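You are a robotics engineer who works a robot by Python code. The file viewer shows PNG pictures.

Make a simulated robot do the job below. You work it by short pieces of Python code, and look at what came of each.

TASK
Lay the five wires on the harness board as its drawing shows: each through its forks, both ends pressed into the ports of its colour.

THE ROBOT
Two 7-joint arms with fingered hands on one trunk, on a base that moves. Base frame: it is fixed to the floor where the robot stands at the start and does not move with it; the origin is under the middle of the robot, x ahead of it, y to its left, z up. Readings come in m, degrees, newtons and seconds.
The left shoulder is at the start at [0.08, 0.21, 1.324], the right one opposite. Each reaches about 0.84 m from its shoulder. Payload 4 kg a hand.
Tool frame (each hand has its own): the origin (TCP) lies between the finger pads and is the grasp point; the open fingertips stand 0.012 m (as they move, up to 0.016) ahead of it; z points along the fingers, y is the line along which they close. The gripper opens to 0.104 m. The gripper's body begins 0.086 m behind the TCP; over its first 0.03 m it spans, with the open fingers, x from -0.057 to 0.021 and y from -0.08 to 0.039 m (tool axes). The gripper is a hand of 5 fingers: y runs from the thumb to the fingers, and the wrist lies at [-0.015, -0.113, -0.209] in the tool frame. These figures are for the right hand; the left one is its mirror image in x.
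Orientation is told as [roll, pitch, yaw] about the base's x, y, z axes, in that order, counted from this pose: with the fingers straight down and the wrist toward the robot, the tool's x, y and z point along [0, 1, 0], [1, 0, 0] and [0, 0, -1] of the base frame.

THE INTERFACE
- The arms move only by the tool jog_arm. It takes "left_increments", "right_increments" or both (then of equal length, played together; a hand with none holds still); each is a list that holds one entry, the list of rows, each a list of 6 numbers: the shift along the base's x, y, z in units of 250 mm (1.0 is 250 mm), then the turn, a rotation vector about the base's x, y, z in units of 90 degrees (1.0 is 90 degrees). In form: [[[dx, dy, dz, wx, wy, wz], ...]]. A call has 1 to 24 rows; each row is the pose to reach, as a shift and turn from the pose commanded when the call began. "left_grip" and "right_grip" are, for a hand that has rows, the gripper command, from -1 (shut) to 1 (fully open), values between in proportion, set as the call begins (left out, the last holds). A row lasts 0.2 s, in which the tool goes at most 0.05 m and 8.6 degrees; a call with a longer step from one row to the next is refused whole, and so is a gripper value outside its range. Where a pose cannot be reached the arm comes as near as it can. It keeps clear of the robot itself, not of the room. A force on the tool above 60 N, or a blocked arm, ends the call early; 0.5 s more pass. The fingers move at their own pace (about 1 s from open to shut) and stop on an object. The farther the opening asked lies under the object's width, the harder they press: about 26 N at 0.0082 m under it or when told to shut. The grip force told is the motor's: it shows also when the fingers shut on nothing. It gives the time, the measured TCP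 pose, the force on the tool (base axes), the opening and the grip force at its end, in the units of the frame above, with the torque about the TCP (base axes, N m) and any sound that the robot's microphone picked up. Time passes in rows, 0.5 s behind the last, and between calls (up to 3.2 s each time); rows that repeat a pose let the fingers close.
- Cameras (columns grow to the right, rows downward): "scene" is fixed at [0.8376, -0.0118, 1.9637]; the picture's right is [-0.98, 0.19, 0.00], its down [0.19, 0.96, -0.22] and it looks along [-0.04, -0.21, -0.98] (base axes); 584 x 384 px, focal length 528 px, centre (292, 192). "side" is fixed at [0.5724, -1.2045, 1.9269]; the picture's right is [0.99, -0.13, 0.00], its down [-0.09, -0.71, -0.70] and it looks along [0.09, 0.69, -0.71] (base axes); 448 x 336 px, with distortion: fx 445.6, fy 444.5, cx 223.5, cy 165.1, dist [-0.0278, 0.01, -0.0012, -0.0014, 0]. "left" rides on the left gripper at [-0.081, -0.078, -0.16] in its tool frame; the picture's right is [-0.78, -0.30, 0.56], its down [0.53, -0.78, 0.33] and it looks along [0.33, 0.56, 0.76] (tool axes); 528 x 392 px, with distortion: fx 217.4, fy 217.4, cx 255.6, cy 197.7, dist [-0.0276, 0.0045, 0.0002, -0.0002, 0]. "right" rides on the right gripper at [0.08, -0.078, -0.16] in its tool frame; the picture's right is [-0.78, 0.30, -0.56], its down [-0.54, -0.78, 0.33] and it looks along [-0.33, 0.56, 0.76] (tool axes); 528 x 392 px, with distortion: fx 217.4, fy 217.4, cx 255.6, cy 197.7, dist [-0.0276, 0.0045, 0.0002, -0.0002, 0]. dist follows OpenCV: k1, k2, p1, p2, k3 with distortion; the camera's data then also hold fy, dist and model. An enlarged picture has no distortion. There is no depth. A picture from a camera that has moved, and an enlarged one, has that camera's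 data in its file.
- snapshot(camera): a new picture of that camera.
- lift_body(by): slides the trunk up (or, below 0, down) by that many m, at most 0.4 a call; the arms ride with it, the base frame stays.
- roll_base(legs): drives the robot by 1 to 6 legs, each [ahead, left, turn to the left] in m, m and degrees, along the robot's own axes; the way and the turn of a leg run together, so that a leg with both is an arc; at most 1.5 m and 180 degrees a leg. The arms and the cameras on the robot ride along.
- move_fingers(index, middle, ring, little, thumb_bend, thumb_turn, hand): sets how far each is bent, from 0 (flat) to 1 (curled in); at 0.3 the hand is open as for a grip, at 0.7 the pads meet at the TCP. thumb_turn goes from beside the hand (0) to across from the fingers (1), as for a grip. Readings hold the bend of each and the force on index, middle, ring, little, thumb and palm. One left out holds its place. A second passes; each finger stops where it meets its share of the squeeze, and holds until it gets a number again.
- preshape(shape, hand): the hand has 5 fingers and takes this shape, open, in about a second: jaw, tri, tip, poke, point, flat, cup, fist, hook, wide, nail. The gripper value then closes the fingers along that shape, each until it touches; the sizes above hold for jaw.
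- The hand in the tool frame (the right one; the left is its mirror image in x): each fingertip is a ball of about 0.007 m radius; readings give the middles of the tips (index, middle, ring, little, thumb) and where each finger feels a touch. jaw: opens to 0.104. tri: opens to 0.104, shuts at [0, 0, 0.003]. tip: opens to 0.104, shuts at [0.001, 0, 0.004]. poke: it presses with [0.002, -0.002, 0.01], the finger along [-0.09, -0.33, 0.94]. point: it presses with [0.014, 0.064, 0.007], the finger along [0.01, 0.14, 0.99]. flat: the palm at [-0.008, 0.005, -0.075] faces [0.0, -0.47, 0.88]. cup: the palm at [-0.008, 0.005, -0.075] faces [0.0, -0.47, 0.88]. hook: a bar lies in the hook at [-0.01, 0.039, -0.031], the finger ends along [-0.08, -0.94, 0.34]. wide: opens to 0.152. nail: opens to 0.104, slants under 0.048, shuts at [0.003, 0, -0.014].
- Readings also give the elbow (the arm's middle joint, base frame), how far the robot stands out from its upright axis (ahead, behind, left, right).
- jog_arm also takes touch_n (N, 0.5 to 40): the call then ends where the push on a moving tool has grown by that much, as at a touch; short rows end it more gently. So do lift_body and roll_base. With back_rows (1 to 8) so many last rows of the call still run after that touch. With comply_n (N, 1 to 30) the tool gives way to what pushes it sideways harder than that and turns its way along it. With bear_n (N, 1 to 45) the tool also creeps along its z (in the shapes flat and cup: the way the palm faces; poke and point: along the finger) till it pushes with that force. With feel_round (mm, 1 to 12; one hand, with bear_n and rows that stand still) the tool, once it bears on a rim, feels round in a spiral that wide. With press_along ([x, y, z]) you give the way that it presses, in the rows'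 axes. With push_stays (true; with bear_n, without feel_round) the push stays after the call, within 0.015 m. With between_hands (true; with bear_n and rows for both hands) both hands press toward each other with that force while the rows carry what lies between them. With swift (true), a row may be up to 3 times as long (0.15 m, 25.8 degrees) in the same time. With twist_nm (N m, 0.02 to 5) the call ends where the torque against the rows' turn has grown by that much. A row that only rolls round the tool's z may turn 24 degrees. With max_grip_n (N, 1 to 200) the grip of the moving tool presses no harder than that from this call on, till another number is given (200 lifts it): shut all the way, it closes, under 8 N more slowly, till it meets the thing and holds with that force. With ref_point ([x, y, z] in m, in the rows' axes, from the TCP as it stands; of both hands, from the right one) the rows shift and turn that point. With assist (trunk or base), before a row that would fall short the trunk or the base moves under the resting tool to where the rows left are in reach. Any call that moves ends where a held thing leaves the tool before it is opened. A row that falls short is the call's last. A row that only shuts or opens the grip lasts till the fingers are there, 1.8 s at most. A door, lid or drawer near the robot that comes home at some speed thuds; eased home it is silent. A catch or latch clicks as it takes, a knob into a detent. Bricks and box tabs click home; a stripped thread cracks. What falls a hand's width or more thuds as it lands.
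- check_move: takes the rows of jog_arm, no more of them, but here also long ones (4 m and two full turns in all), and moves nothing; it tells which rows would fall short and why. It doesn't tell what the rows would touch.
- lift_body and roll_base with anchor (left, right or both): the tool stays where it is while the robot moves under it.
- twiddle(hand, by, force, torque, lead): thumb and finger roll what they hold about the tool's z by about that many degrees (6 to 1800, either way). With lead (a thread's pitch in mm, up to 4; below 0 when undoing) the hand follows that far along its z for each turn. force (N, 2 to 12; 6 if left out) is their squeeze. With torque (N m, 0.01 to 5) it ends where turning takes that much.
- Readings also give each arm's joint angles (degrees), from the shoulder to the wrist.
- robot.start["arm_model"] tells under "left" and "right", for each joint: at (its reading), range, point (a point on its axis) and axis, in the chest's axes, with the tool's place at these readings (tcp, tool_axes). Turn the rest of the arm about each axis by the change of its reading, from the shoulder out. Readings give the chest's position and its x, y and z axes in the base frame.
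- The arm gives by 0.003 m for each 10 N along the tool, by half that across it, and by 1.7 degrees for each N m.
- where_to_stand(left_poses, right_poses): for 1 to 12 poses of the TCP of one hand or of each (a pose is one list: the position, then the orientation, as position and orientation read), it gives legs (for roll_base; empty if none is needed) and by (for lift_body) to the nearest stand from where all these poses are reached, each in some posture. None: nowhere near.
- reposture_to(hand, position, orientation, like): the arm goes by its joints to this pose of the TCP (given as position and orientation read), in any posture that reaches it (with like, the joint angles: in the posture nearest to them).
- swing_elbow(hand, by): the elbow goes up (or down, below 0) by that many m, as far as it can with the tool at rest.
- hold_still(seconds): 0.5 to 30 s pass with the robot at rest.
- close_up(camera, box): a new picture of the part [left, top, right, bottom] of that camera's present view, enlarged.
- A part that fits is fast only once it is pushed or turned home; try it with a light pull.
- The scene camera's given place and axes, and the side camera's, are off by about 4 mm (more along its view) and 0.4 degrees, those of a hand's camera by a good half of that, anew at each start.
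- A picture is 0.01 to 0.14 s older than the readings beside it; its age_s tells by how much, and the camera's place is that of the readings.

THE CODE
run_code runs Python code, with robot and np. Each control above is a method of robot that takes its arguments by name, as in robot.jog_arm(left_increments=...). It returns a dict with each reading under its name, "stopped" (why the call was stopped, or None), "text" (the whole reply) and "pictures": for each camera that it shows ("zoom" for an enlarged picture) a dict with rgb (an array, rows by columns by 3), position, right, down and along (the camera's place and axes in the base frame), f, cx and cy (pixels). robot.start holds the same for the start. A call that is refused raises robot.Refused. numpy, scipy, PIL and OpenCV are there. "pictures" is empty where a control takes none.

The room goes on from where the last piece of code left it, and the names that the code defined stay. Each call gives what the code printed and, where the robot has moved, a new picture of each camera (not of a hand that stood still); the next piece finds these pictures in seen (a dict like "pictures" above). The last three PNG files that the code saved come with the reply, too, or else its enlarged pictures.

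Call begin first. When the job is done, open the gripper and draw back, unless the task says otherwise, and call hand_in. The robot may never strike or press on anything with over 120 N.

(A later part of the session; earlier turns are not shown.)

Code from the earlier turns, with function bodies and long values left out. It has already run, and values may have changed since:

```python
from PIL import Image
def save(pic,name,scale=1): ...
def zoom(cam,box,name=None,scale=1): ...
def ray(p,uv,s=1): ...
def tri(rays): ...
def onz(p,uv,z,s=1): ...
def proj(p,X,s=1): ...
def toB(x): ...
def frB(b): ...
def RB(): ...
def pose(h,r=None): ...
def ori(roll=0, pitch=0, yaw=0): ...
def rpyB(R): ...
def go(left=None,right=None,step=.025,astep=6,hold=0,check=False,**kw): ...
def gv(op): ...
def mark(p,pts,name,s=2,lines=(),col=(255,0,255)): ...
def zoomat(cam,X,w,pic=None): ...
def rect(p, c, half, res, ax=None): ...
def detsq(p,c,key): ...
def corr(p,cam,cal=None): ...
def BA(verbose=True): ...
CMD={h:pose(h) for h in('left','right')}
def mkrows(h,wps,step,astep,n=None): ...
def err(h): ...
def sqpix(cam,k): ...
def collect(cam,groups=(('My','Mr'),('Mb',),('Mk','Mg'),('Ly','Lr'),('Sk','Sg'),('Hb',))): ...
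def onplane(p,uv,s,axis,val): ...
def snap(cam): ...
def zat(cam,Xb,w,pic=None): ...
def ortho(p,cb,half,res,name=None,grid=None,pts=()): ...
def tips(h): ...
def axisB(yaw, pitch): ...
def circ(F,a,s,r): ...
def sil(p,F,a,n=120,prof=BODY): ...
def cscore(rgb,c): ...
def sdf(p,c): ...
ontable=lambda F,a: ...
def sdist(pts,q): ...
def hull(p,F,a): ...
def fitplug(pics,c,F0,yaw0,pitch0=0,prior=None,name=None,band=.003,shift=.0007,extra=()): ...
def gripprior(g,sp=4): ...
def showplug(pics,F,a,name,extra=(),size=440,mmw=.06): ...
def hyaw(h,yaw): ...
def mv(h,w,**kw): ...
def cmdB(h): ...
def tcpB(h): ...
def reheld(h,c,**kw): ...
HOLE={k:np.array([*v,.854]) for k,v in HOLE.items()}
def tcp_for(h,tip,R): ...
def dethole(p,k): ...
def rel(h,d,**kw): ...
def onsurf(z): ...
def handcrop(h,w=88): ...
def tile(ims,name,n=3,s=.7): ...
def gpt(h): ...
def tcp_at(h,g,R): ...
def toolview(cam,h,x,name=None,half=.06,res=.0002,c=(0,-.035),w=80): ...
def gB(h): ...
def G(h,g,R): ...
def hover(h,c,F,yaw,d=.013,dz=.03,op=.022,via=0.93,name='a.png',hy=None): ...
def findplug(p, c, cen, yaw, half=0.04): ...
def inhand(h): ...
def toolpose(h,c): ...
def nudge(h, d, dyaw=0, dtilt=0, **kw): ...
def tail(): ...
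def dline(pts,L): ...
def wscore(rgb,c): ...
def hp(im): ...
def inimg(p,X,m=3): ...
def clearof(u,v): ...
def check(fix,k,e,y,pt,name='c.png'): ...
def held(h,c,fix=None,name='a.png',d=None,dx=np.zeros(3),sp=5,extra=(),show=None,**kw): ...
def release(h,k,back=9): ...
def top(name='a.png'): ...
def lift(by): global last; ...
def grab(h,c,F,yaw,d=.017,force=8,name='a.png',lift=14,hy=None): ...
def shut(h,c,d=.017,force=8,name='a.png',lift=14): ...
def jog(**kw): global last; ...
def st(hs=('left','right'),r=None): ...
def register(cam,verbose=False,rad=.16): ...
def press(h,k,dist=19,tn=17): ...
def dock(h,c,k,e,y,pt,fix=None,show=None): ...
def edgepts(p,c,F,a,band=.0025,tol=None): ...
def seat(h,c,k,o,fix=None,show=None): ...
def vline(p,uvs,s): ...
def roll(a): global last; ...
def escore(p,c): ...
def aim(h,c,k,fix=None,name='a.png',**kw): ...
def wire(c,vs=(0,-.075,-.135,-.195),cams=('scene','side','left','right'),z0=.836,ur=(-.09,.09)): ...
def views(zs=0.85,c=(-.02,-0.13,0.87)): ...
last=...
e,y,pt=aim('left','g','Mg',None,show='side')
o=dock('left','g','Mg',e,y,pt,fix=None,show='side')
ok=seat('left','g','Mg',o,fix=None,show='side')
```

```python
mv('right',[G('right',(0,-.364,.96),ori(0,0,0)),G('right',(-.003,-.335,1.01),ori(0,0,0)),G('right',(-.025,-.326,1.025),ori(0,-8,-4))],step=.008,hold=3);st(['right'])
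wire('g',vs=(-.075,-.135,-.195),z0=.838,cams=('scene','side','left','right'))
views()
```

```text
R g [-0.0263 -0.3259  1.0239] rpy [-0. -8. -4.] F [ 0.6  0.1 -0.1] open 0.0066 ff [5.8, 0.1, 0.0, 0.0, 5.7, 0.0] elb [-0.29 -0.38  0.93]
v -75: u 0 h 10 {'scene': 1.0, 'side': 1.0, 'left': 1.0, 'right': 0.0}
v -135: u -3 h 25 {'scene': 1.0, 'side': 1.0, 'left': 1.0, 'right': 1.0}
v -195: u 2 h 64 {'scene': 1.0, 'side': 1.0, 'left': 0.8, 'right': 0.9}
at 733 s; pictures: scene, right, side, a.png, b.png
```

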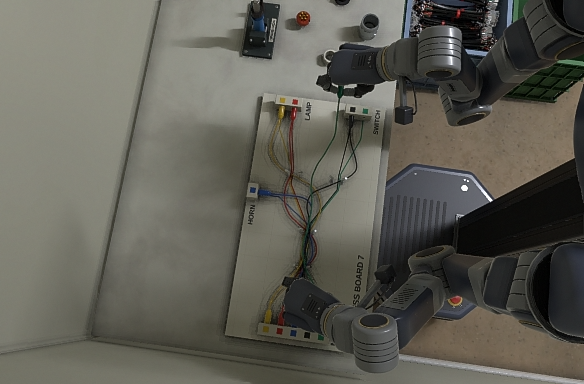

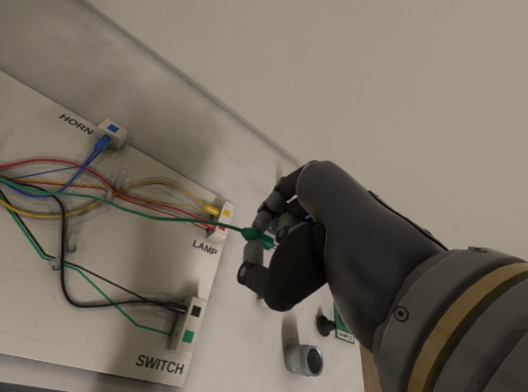

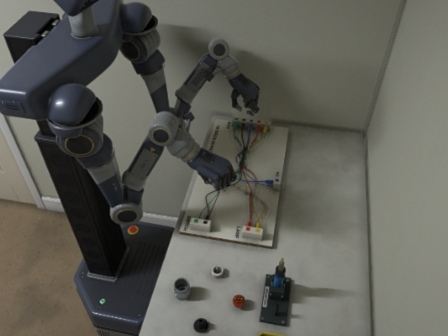

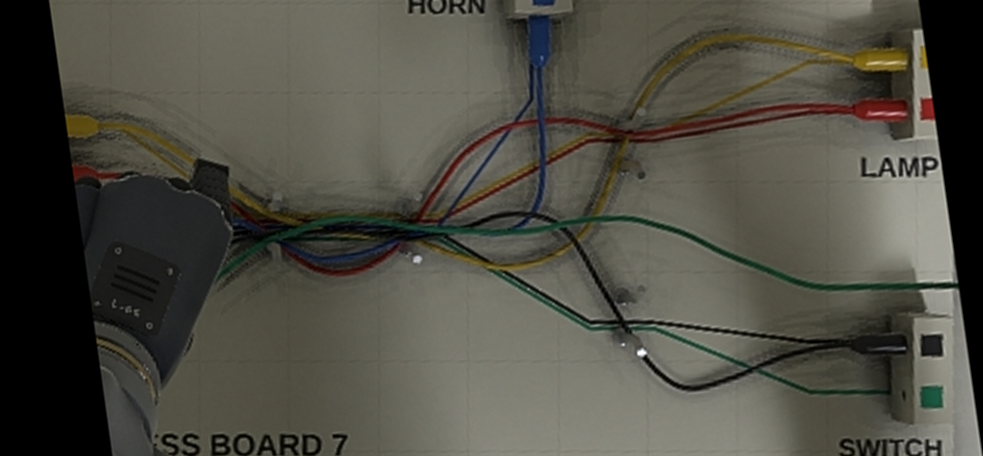

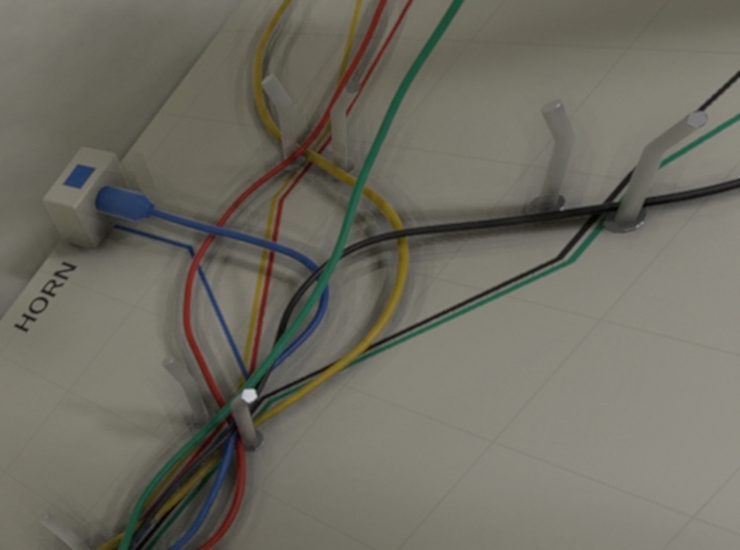

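```python
mv('right',[G('right',(-.075,-.318,1.026),ori(0,-12,-10)),G('right',(-.122,-.305,1.022),ori(0,-15,-15))],step=.008,hold=4);st(['right'])
wire('g',vs=(-.075,),z0=.838,cams=('scene','side','left'))
wire('g',vs=(-.195,),cams=('scene','left','right'),z0=.865,ur=(-.11,.03))
views()
```

```text
R g [-0.1223 -0.3057  1.0198] rpy [ -0. -15. -14.] F [-0.1  0.4  0.1] open 0.0067 ff [5.7, 0.0, 0.0, 0.1, 5.8, 0.1] elb [-0.36 -0.42  0.92]
v -75: u -7 h 12 {'scene': 0.5, 'side': 0.5, 'left': 1.0}
v -195: u -57 h 81 {'scene': 1.0, 'left': 1.0, 'right': 0.7}
at 737 s; pictures: scene, right, side, a.png, b.png
```

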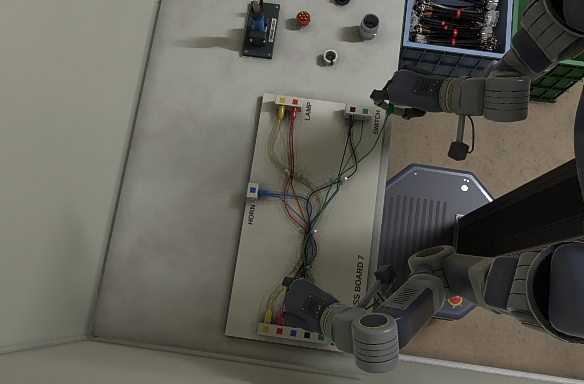

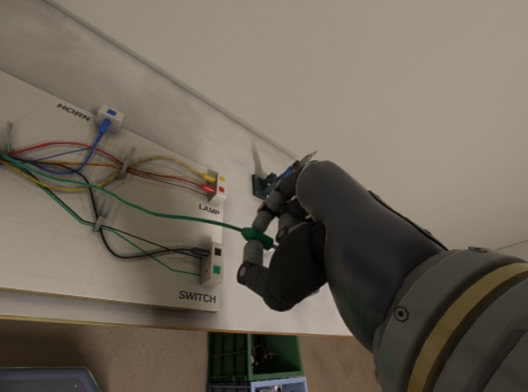

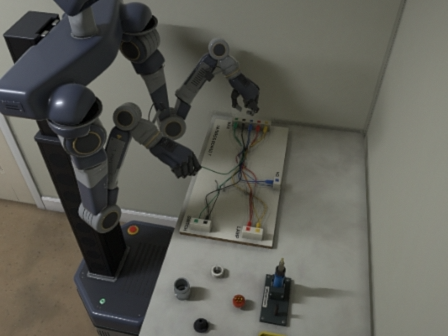

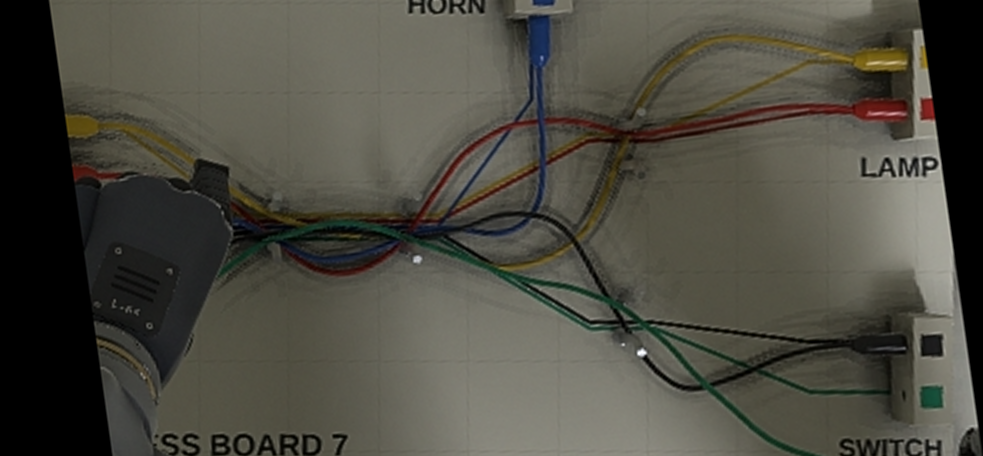

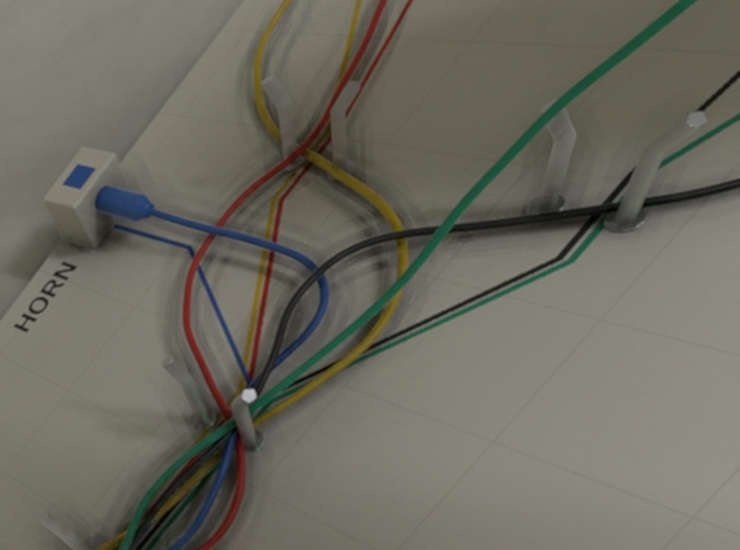

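```python
mv('right',[G('right',(-.128,-.333,.972),ori(0,-18,-15))],step=.006,hold=4);st(['right'])
wire('g',vs=(-.195,),cams=('scene','left','right'),z0=.855,ur=(-.11,.03))
views()
```

```text
R g [-0.1272 -0.3322  0.9713] rpy [ -0. -18. -14.] F [-0.4  0.1 -0.3] open 0.0063 ff [6.7, 0.0, 0.1, 0.0, 6.6, 0.1] elb [-0.46 -0.5   0.96]
v -195: u -44 h 38 {'scene': 1.0, 'left': 1.0, 'right': 0.8}
at 740 s; pictures: scene, right, side, a.png, b.png
```

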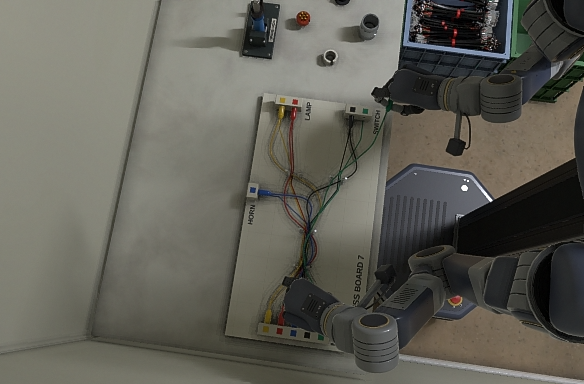

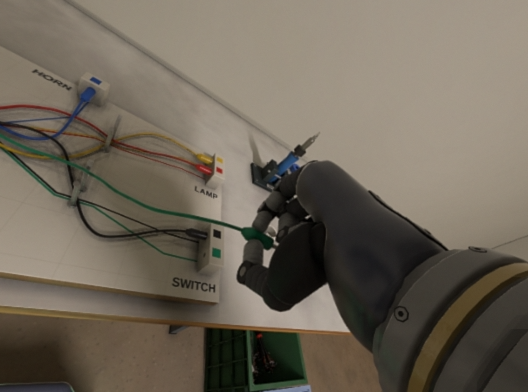

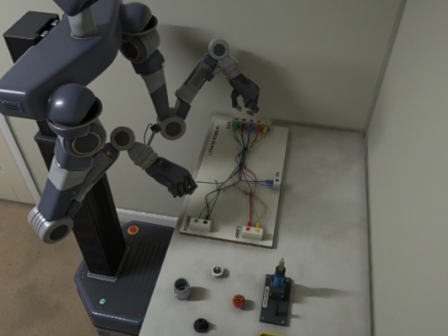

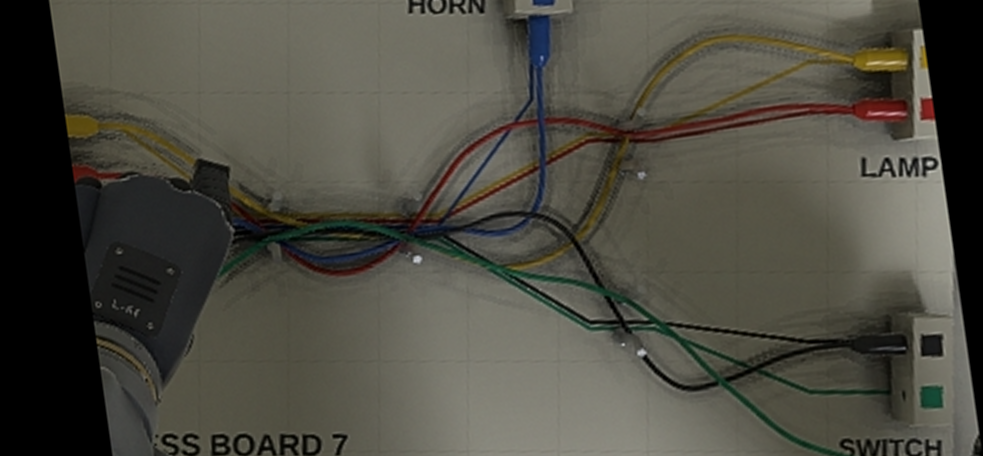

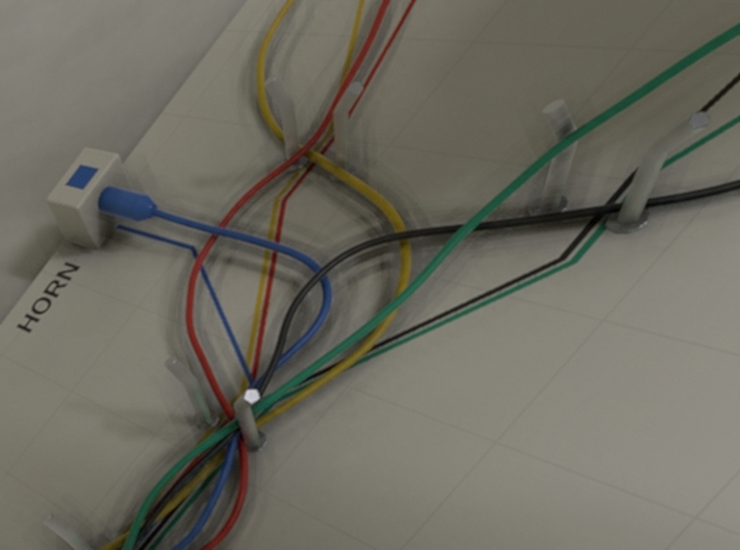

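```python
mv('right',[G('right',(-.14,-.346,.935),ori(0,-20,-14)),G('right',(-.135,-.353,.905),ori(0,-22,-10))],step=.005,hold=3);st(['right'])
wire('g',vs=(-.195,),cams=('scene','left','right'),z0=.838,ur=(-.11,.03))
views()
```

```text
R g [-0.1356 -0.3527  0.9027] rpy [ -0. -22. -10.] F [-0.6 -1.7 -0.8] open 0.0063 ff [6.5, 0.0, 0.0, 0.0, 6.6, 0.1] elb [-0.51 -0.56  1.03]
v -195: u -46 h 7 {'scene': 1.0, 'left': 1.0, 'right': 0.9}
at 744 s; pictures: scene, right, side, a.png, b.png
```

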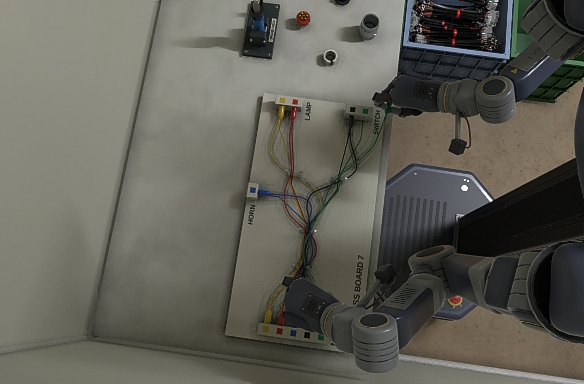

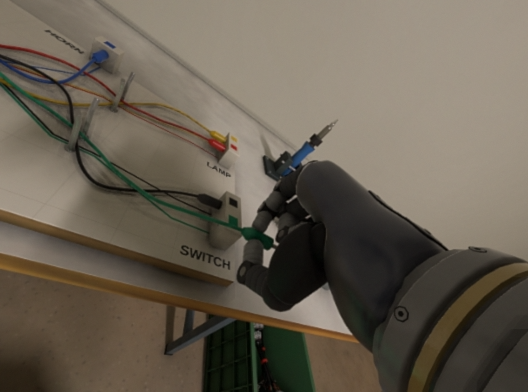

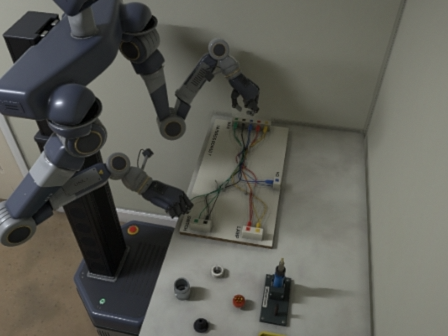

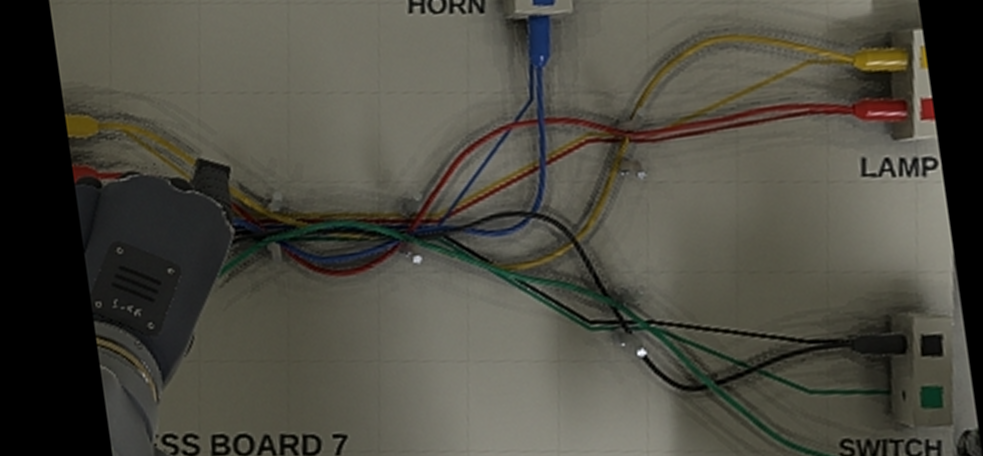

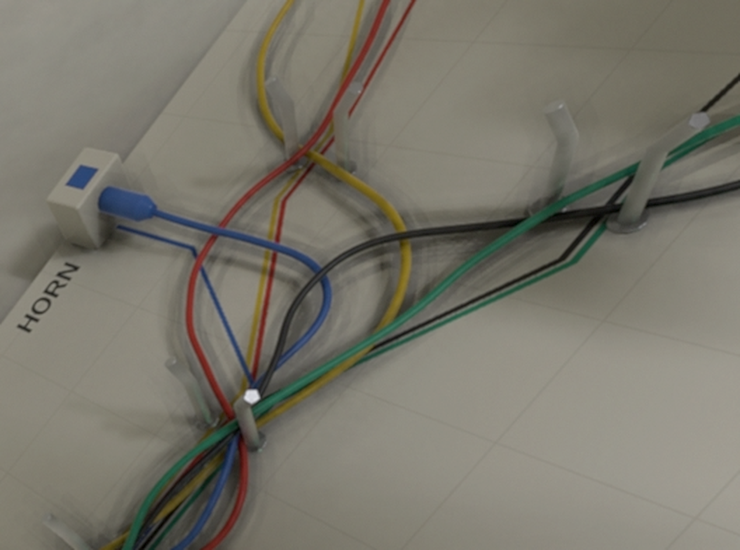

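```python
R=ori(0,-27,-3);t=tcp_for('right',HOLE['Sg']+[0,.012,.004],R);print(t,cmdB('right'))
mv('right',[G('right',(-.125,-.322,.892),ori(0,-25,-6)),G('right',(-.105,-.306,.878),ori(0,-27,-3))],step=.005,astep=3,hold=1,touch_n=5);st(['right'])
mv('right',[(t+[-.003,.002,.006],R),(t,R)],step=.004,hold=2,touch_n=4);st(['right'])
e,y,pt=aim('right','g','Sg','scene',name='c.png')
wire('g',vs=(-.075,-.195,),cams=('scene','left','right'),z0=.838,ur=(-.11,.03))
views()
```

```text
[-0.0858 -0.311   0.8481] [-0.1297 -0.357   0.8917]
R g [-0.105  -0.3055  0.8759] rpy [ -0. -27.  -3.] F [0.  1.2 0.8] open 0.0063 ff [6.5, 0.0, 0.1, 0.0, 6.6, 0.0] elb [-0.49 -0.55  0.99]
R g [-0.0944 -0.3082  0.8602] rpy [  0. -27.  -3.] F [ 0.4  0.3 -0.3] open 0.0063 ff [6.5, 0.1, 0.1, 0.0, 6.6, 0.1] elb [-0.48 -0.55  0.99]
held right F [-0.094  -0.324   0.8592] yaw 180.2 pitch 3.7 n 82 [0.16 0.  ] tool F [-12.5   0.2 -11.3] tip [-22.3   1.  -11.6] tcp-cmd [-2.6 -0.7  0.9]
hole - tip mm [  2.  -11.2  -5.8]
v -75: u -4 h 14 {'scene': 0.5, 'left': 1.0, 'right': 0.2}
v -195: u -50 h 7 {'scene': 1.0, 'left': 1.0, 'right': 0.0}
at 749 s; pictures: scene, right, side, c.png, a.png, b.png
```

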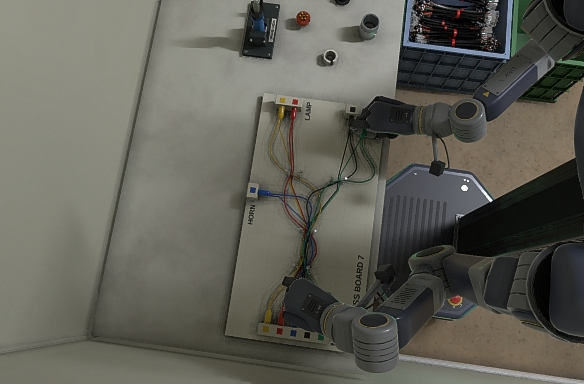

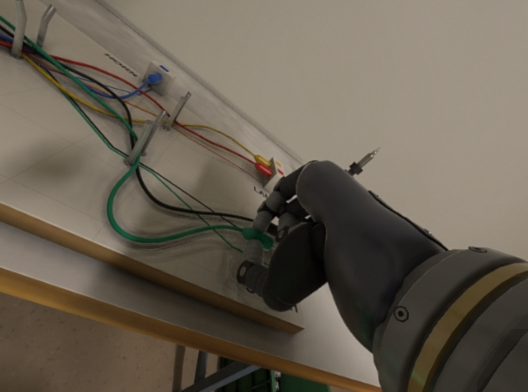

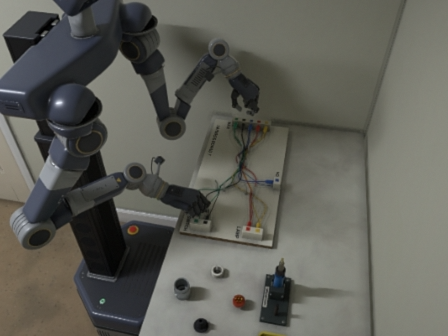

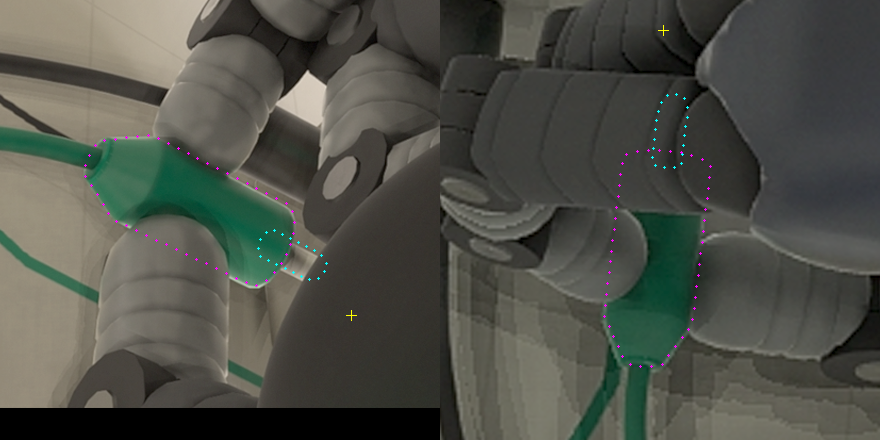

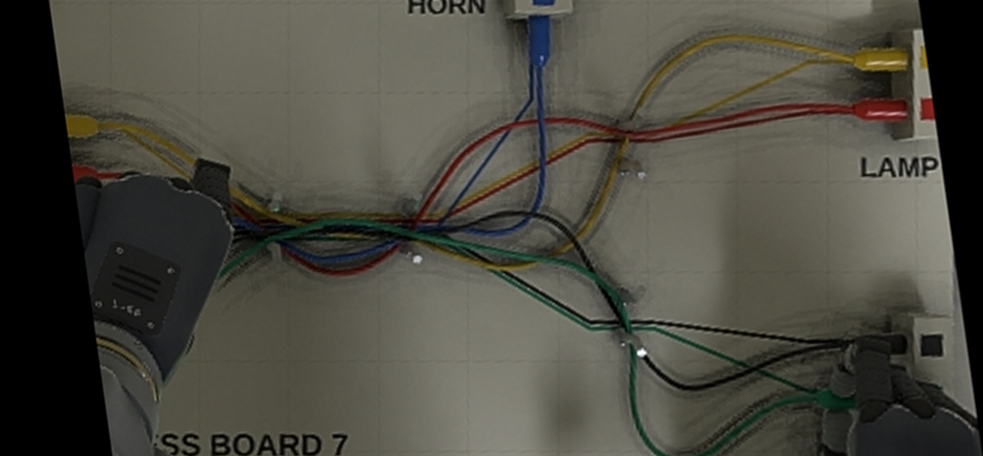

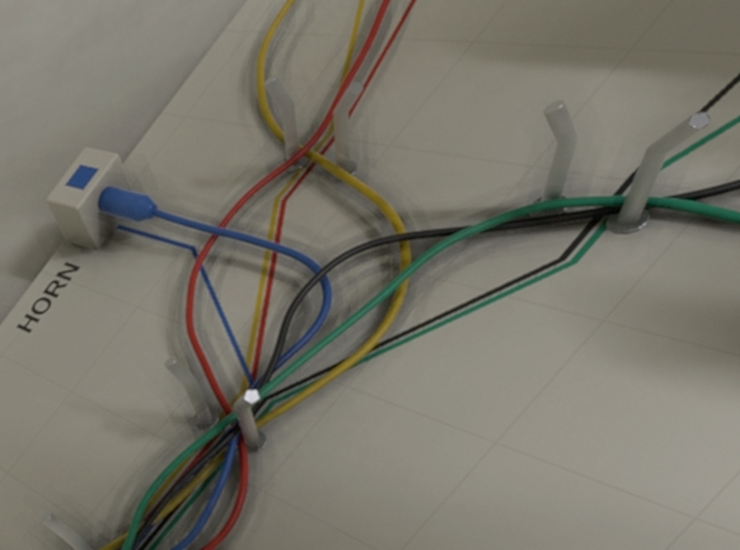

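```python
o=dock('right','g','Sg',e,y,pt,fix='scene');print(o)
```

```text
held right F [-0.0905 -0.3314  0.8541] yaw -177.9 pitch 0.6 n 127 [ 0.42 -0.25] tool F [-12.5   0.4 -10.5] tip [-22.2   1.3 -10.4] tcp-cmd [-1.3  0.   1. ]
hole - tip mm [-1.8 -3.8 -0.2]
held right F [-0.0925 -0.3317  0.8547] yaw -180.6 pitch 2.4 n 102 [ 0.18 -0.1 ] tool F [-12.3  -0.2 -11.5] tip [-22.    0.5 -11.8] tcp-cmd [-1.3  0.3  1.2]
hole - tip mm [ 0.6 -3.5 -1.2]
held right F [-0.0929 -0.3323  0.8538] yaw 179.4 pitch 2.5 n 101 [ 0.25 -0.17] tool F [-12.4  -0.1 -11.4] tip [-22.1   0.6 -11.8] tcp-cmd [-2.2  0.2  1. ]
hole - tip mm [ 1.  -2.9 -0.3]
held right F [-0.0929 -0.3324  0.8538] yaw 179.4 pitch 2.4 n 102 [ 0.23 -0.13] tool F [-12.4  -0.1 -11.3] tip [-22.1   0.6 -11.7] tcp-cmd [-2.9  0.2  1.1]
hole - tip mm [ 1.  -2.8 -0.2]
R g [-0.0907 -0.3237  0.8553] rpy [  1. -27.  -3.] F [ 0.2  1.7 -0.3] open 0.0055 ff [6.1, 0.0, 0.1, 0.1, 6.2, 0.0] elb [-0.49 -0.55  1.  ]
{'stopped': 'stopped in row 10 (right hand): the forc'}
held right F [-0.0927 -0.3379  0.8551] yaw 175.1 pitch 4.4 n 102 [ 0.14 -0.14] tool F [-11.7  -0.4 -12.7] tip [-21.5  -0.2 -13.7] tcp-cmd [-2.2  0.4  1.6]
hole - tip mm [ 1.5  2.7 -1.8]
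(array([ 0.0015,  0.0027, -0.0018]), np.float64(175.1), np.float64(4.4))
at 756 s; pictures: scene, right, side, a.png
```

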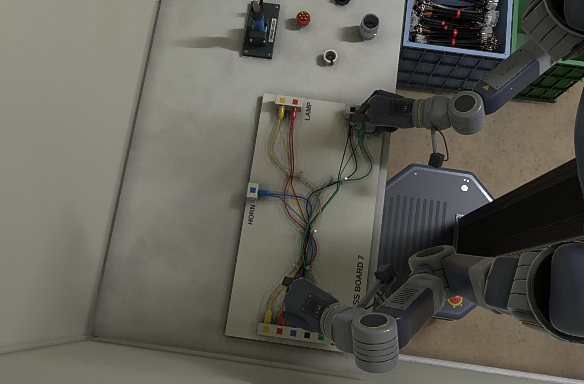

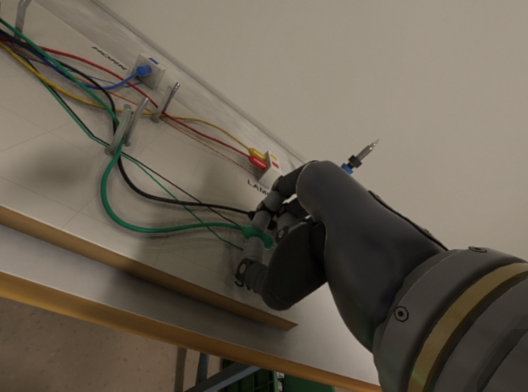

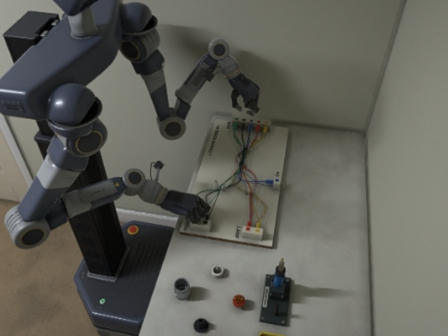

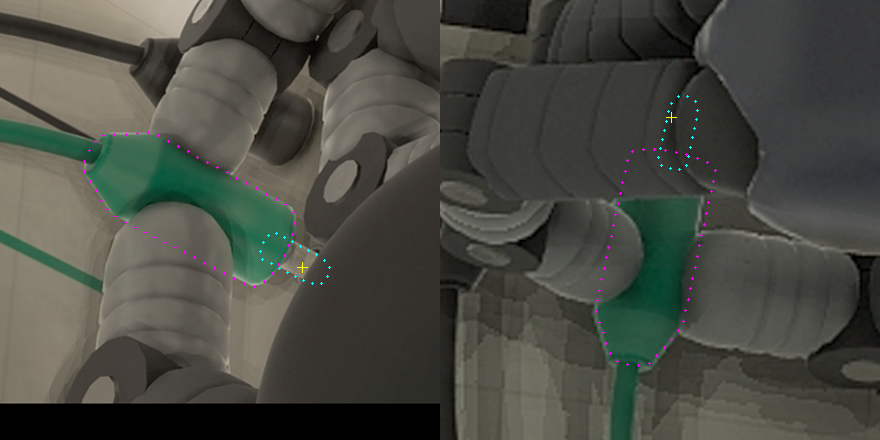

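```python
ok=seat('right','g','Sg',o,fix='scene');print(ok)
```

```text
LAG right [-0.0837 -0.3457  0.8426] [-0.0847 -0.3359  0.8439]
R g [-0.0916 -0.333   0.8567] rpy [  2. -27.  -3.] F [-0.2 16.7 -0.8] open 0.0037 ff [18.3, 0.1, 0.0, 0.0, 17.3, 0.0] elb [-0.5  -0.56  1.01]
{'heard': 'snap'}
held right F [-0.0929 -0.3454  0.8555] yaw 177.9 pitch 1.0 n 97 [ 0.17 -0.26] tool F [ -9.1  -0.8 -11.7] tip [-18.9  -0.5 -12.1] tcp-cmd [-2.7  9.5  3.1]
hole - tip mm [ 1.2 10.2 -1.7]
True
at 760 s; pictures: scene, right, side, b.png
```

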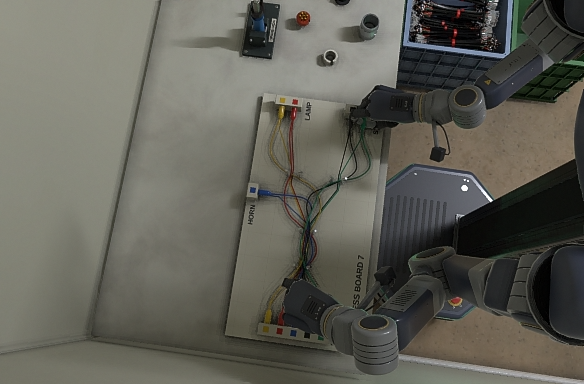

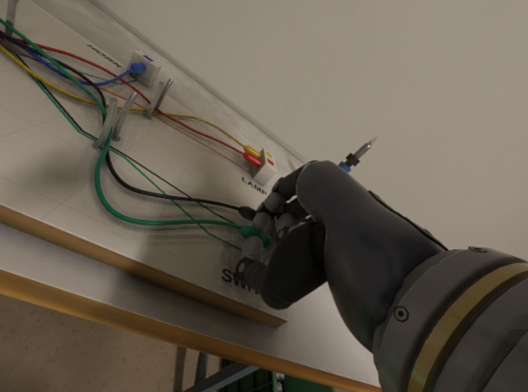

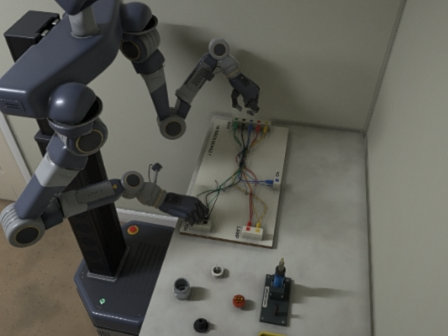

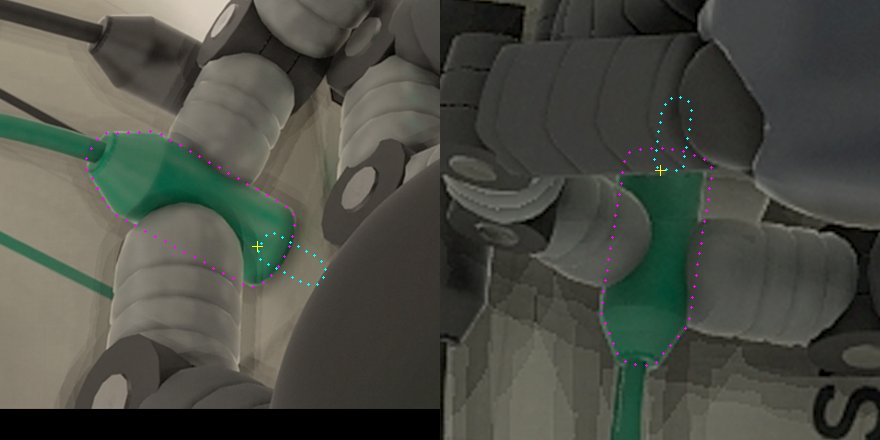

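```python
release('right','Sg',back=11)
mv('right',[G('right',(-0.10,-0.33,0.96),ori(0,-15,-3)),G('right',(-0.09,-0.36,1.0),ori(0,0,0))],step=.015,hold=1);st()
views()
```

```text
axial -1.6
axial 1.0
axial 1.8
axial 5.6
R g [-0.0903 -0.327   0.8573] rpy [  2. -27.  -4.] F [ 1.2 -1.3  7.6] open 0.0216 ff [0.1, 0.9, 0.0, 0.0, 5.8, 0.0] elb [-0.49 -0.55  1.  ]
R g [-0.0983 -0.325   0.9023] rpy [  2. -27.  -4.] F [-0.6  0.4 -0.2] open 0.0188 ff [0.0, 0.0, 0.0, 0.0, 0.0, 0.0] elb [-0.49 -0.56  1.01]
LAG right [-0.0895 -0.363   0.9855] [-0.0955 -0.34    0.9556]
L g [-0.0192  0.0605  0.9715] rpy [  0.   0. -22.] F [ 0.1  0.6 -0.3] open 0.0189 ff [0.0, 0.0, 0.1, 0.1, 0.0, 0.1] elb [-0.26 -0.02  0.94]
R g [-0.0987 -0.337   0.9697] rpy [  0. -11.  -2.] F [ 0.2 -0.3 -0.2] open 0.0188 ff [0.0, 0.0, 0.0, 0.0, 0.0, 0.0] elb [-0.44 -0.48  0.95]
at 770 s; pictures: scene, right, side, a.png, b.png
```

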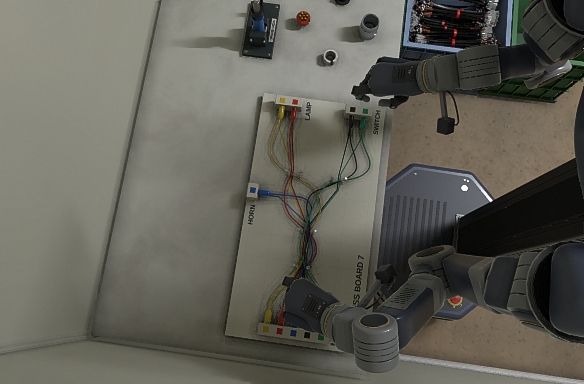

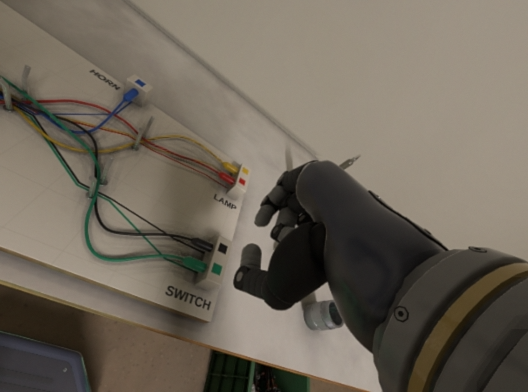

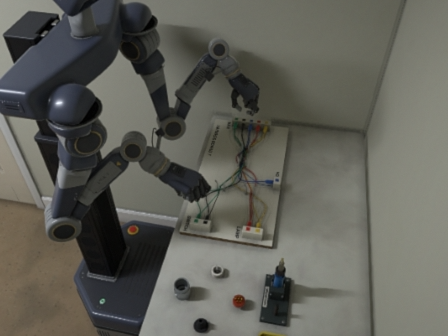

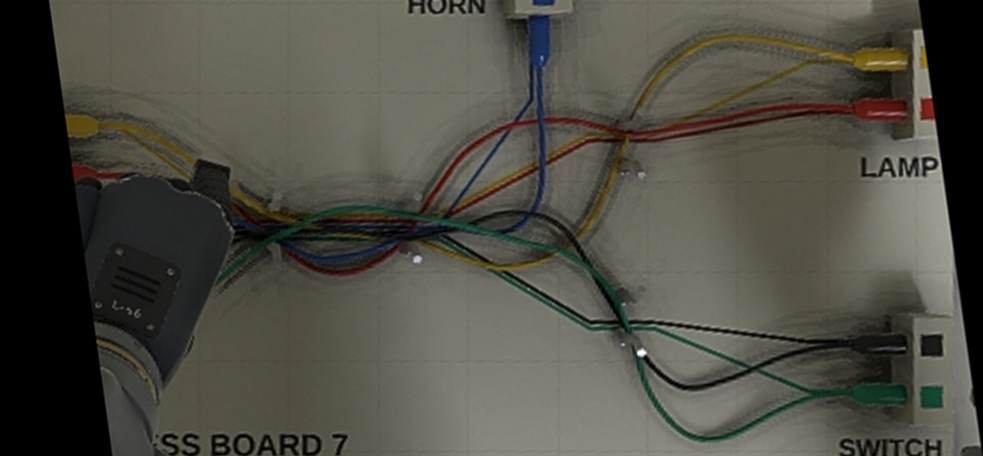

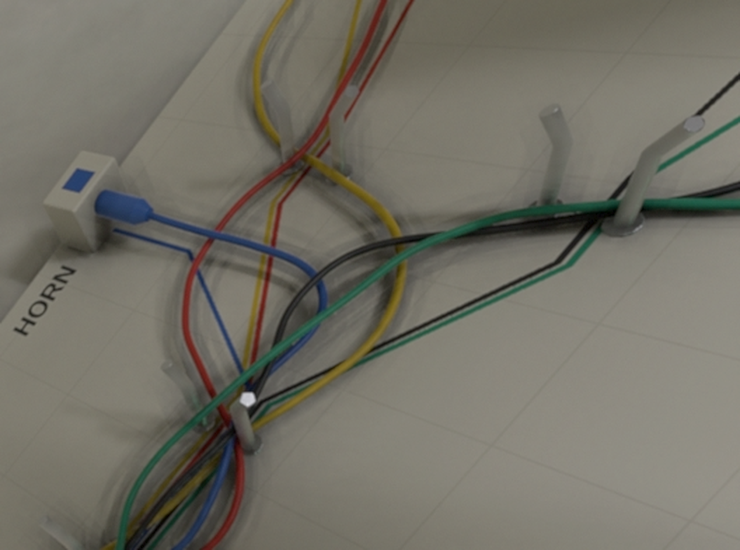

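```python
print(last['text'][:900])
def tile(items,name,cols=2,size=(520,380),gam=.7):
    ims=[]
    for cam,X,w in items:
        z=zat(cam,X,w);a=np.array(Image.fromarray(z['rgb'].astype(np.uint8)).resize(size,Image.LANCZOS))
        ims.append((255*(a/255.)**gam).astype(np.uint8))
    while len(ims)%cols: ims.append(ims[0]*0)
    Image.fromarray(np.vstack([np.hstack(ims[i:i+cols]) for i in range(0,len(ims),cols)])).save(name)
FK={'F1':(0,0,.85),'F2':(0,-.075,.85),'FL':(.045,-.195,.85),'FS':(-.05,-.195,.85)}
tile([('left',FK[k],90) for k in FK],'a.png')
tile([('side',FK[k],75) for k in FK],'b.png')
tile([('scene',FK[k],98) for k in ('F2','FS')]+[('right',FK[k],90) for k in ('FL','FS')],'c.png')
```

```text
clock: 770.2
left_position: [0.8041, -0.0222, 0.957]
left_orientation: [0.5, 0.4, -40.5]
left_contact_force: [0.3, 0.5, -0.3]
left_torque: [-0.01, -0.01, 0.03]
left_opening: 0.0189
left_grasp_force: 0.1
left_shape: nail
left_bend: [0.72, 0.93, 0.95, 0.96, 0.5, 1.0]
left_finger forces: [0.0, 0.0, 0.1, 0.1, 0.0, 0.1]
left_fingertips: [[-0.0031, 0.0178, -0.0147], [0.0092, -0.0034, -0.0469], [0.0253, -0.0073, -0.0561], [0.0359, -0.0081, -0.0622], [-0.0015, -0.0174, -0.0151]]
left_joint angles: [-11.1, 20.4, 41.0, 122.1, 16.0, -112.8, -42.7]
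left_elbow: [0.5493, -0.0198, 0.9362]
right_position: [0.6015, -0.3795, 0.9556]
right_orientation: [0.4, -11.2, -21.0]
right_contact_force: [0.1, -0.4, -0.2]
right_torque: [0.0, -0.01, 0.05]
right_opening: 0.0188
right_grasp_force: 0.1
right_shape: nail
right_bend: [0.72, 0.93, 0.95, 0.97, 0.5, 1.0]
right_finger forces: [0.0, 0.0, 0.0, 0.0, 0.0, 0.0]
righ
at 770 s; pictures: a.png, b.png, c.png
```

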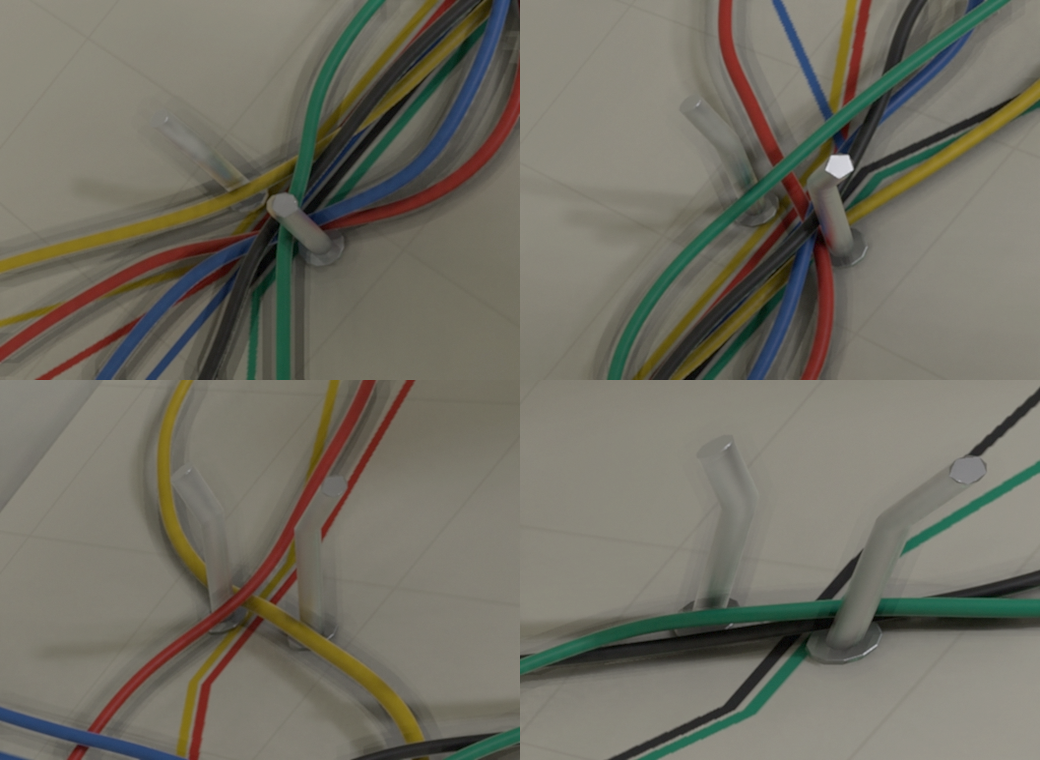

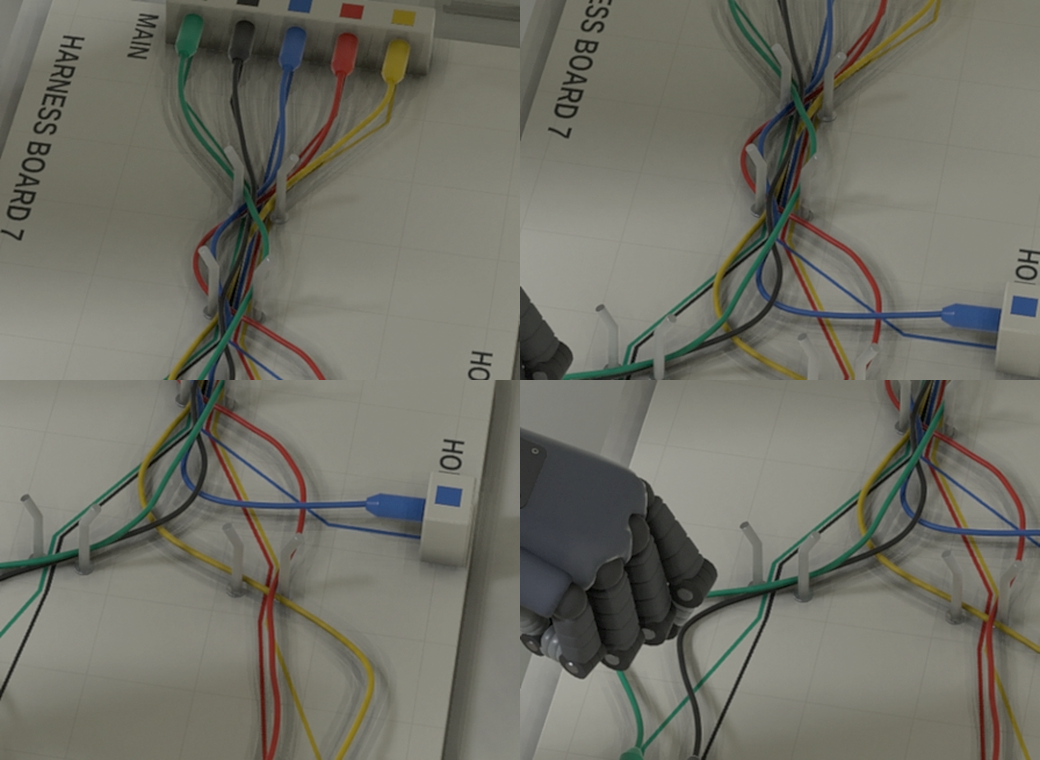

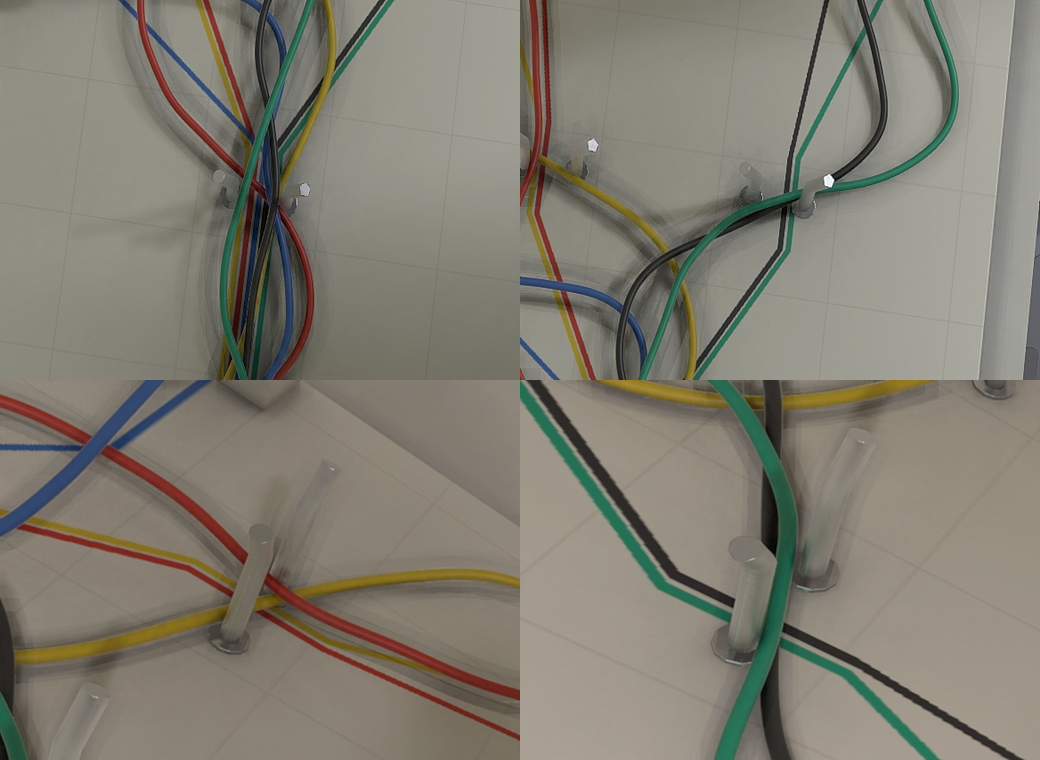

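```python
print(last['text'][900:2200])
wire('g',vs=(0,-.075),z0=.838,cams=('scene','side','left'),ur=(-.03,.03))
wire('g',vs=(-.195,),z0=.838,cams=('scene','left','right'),ur=(-.08,-.02))
for h in CMD: CMD[h]=pose(h)
print(go(left=G('left',(-.02,.03,1.06),ori(0,0,-22)),right=G('right',(-.06,-.38,1.05),ori(0,-10,0)),check=True)['text'][:400])
```

```text
t_fingertips: [[0.0025, 0.0158, -0.0141], [-0.009, -0.004, -0.0476], [-0.0245, -0.0074, -0.0553], [-0.0358, -0.0092, -0.062], [0.0031, -0.0167, -0.0161]]
right_joint angles: [-45.1, -18.8, 13.6, 144.7, -21.2, -85.0, 29.4]
right_elbow: [0.232, -0.4034, 0.9473]
right hand out of reach, approached as far as the arm can: row 6 (row 6: the arm would meet the robot's body; short by 0.013 m and 4.0 degrees)
right joints allow a turn about the tool's z of: [40.0, 0.0]
trunk travel left (down, up): [-0.599, 0.241]
robot x, y, heading: [0.3285, -0.1341, -19.3]
stands out: [0.464, 0.27, 0.368, 0.358]
chest position: [0.3334, -0.1357, 1.2249]
chest axes: [[0.9434, -0.3315, -0.0011], [0.3315, 0.9434, 0.0001], [0.001, -0.0005, 1.0]]
v 0: u -1 h 115 {'scene': 1.0, 'side': 0.0, 'left': 0.0}
v -75: u 6 h 11 {'scene': 1.0, 'side': 1.0, 'left': 1.0}
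v -195: u -50 h 3 {'scene': 1.0, 'left': 1.0, 'right': 1.0}
right hand would fall short: row 1, 2, 3, 4 (row 1: the arm would meet the robot's body; short by 0.023 m and 1.0 degrees; another posture of the arm reaches the last pose; with assist the robot looks for a place from which the rows are in reach)
left fingertips at the last pose, as now bent (base frame): [[0.804, -0.064, 1.059], [0.796, -0.041, 1.091], [0.804, -0.027, 1.1], [0.81, -0.018, 1.106],
at 770 s; pictures: scene, side, 2834_zoom.png, 2835_zoom.png, 2836_zoom.png
```

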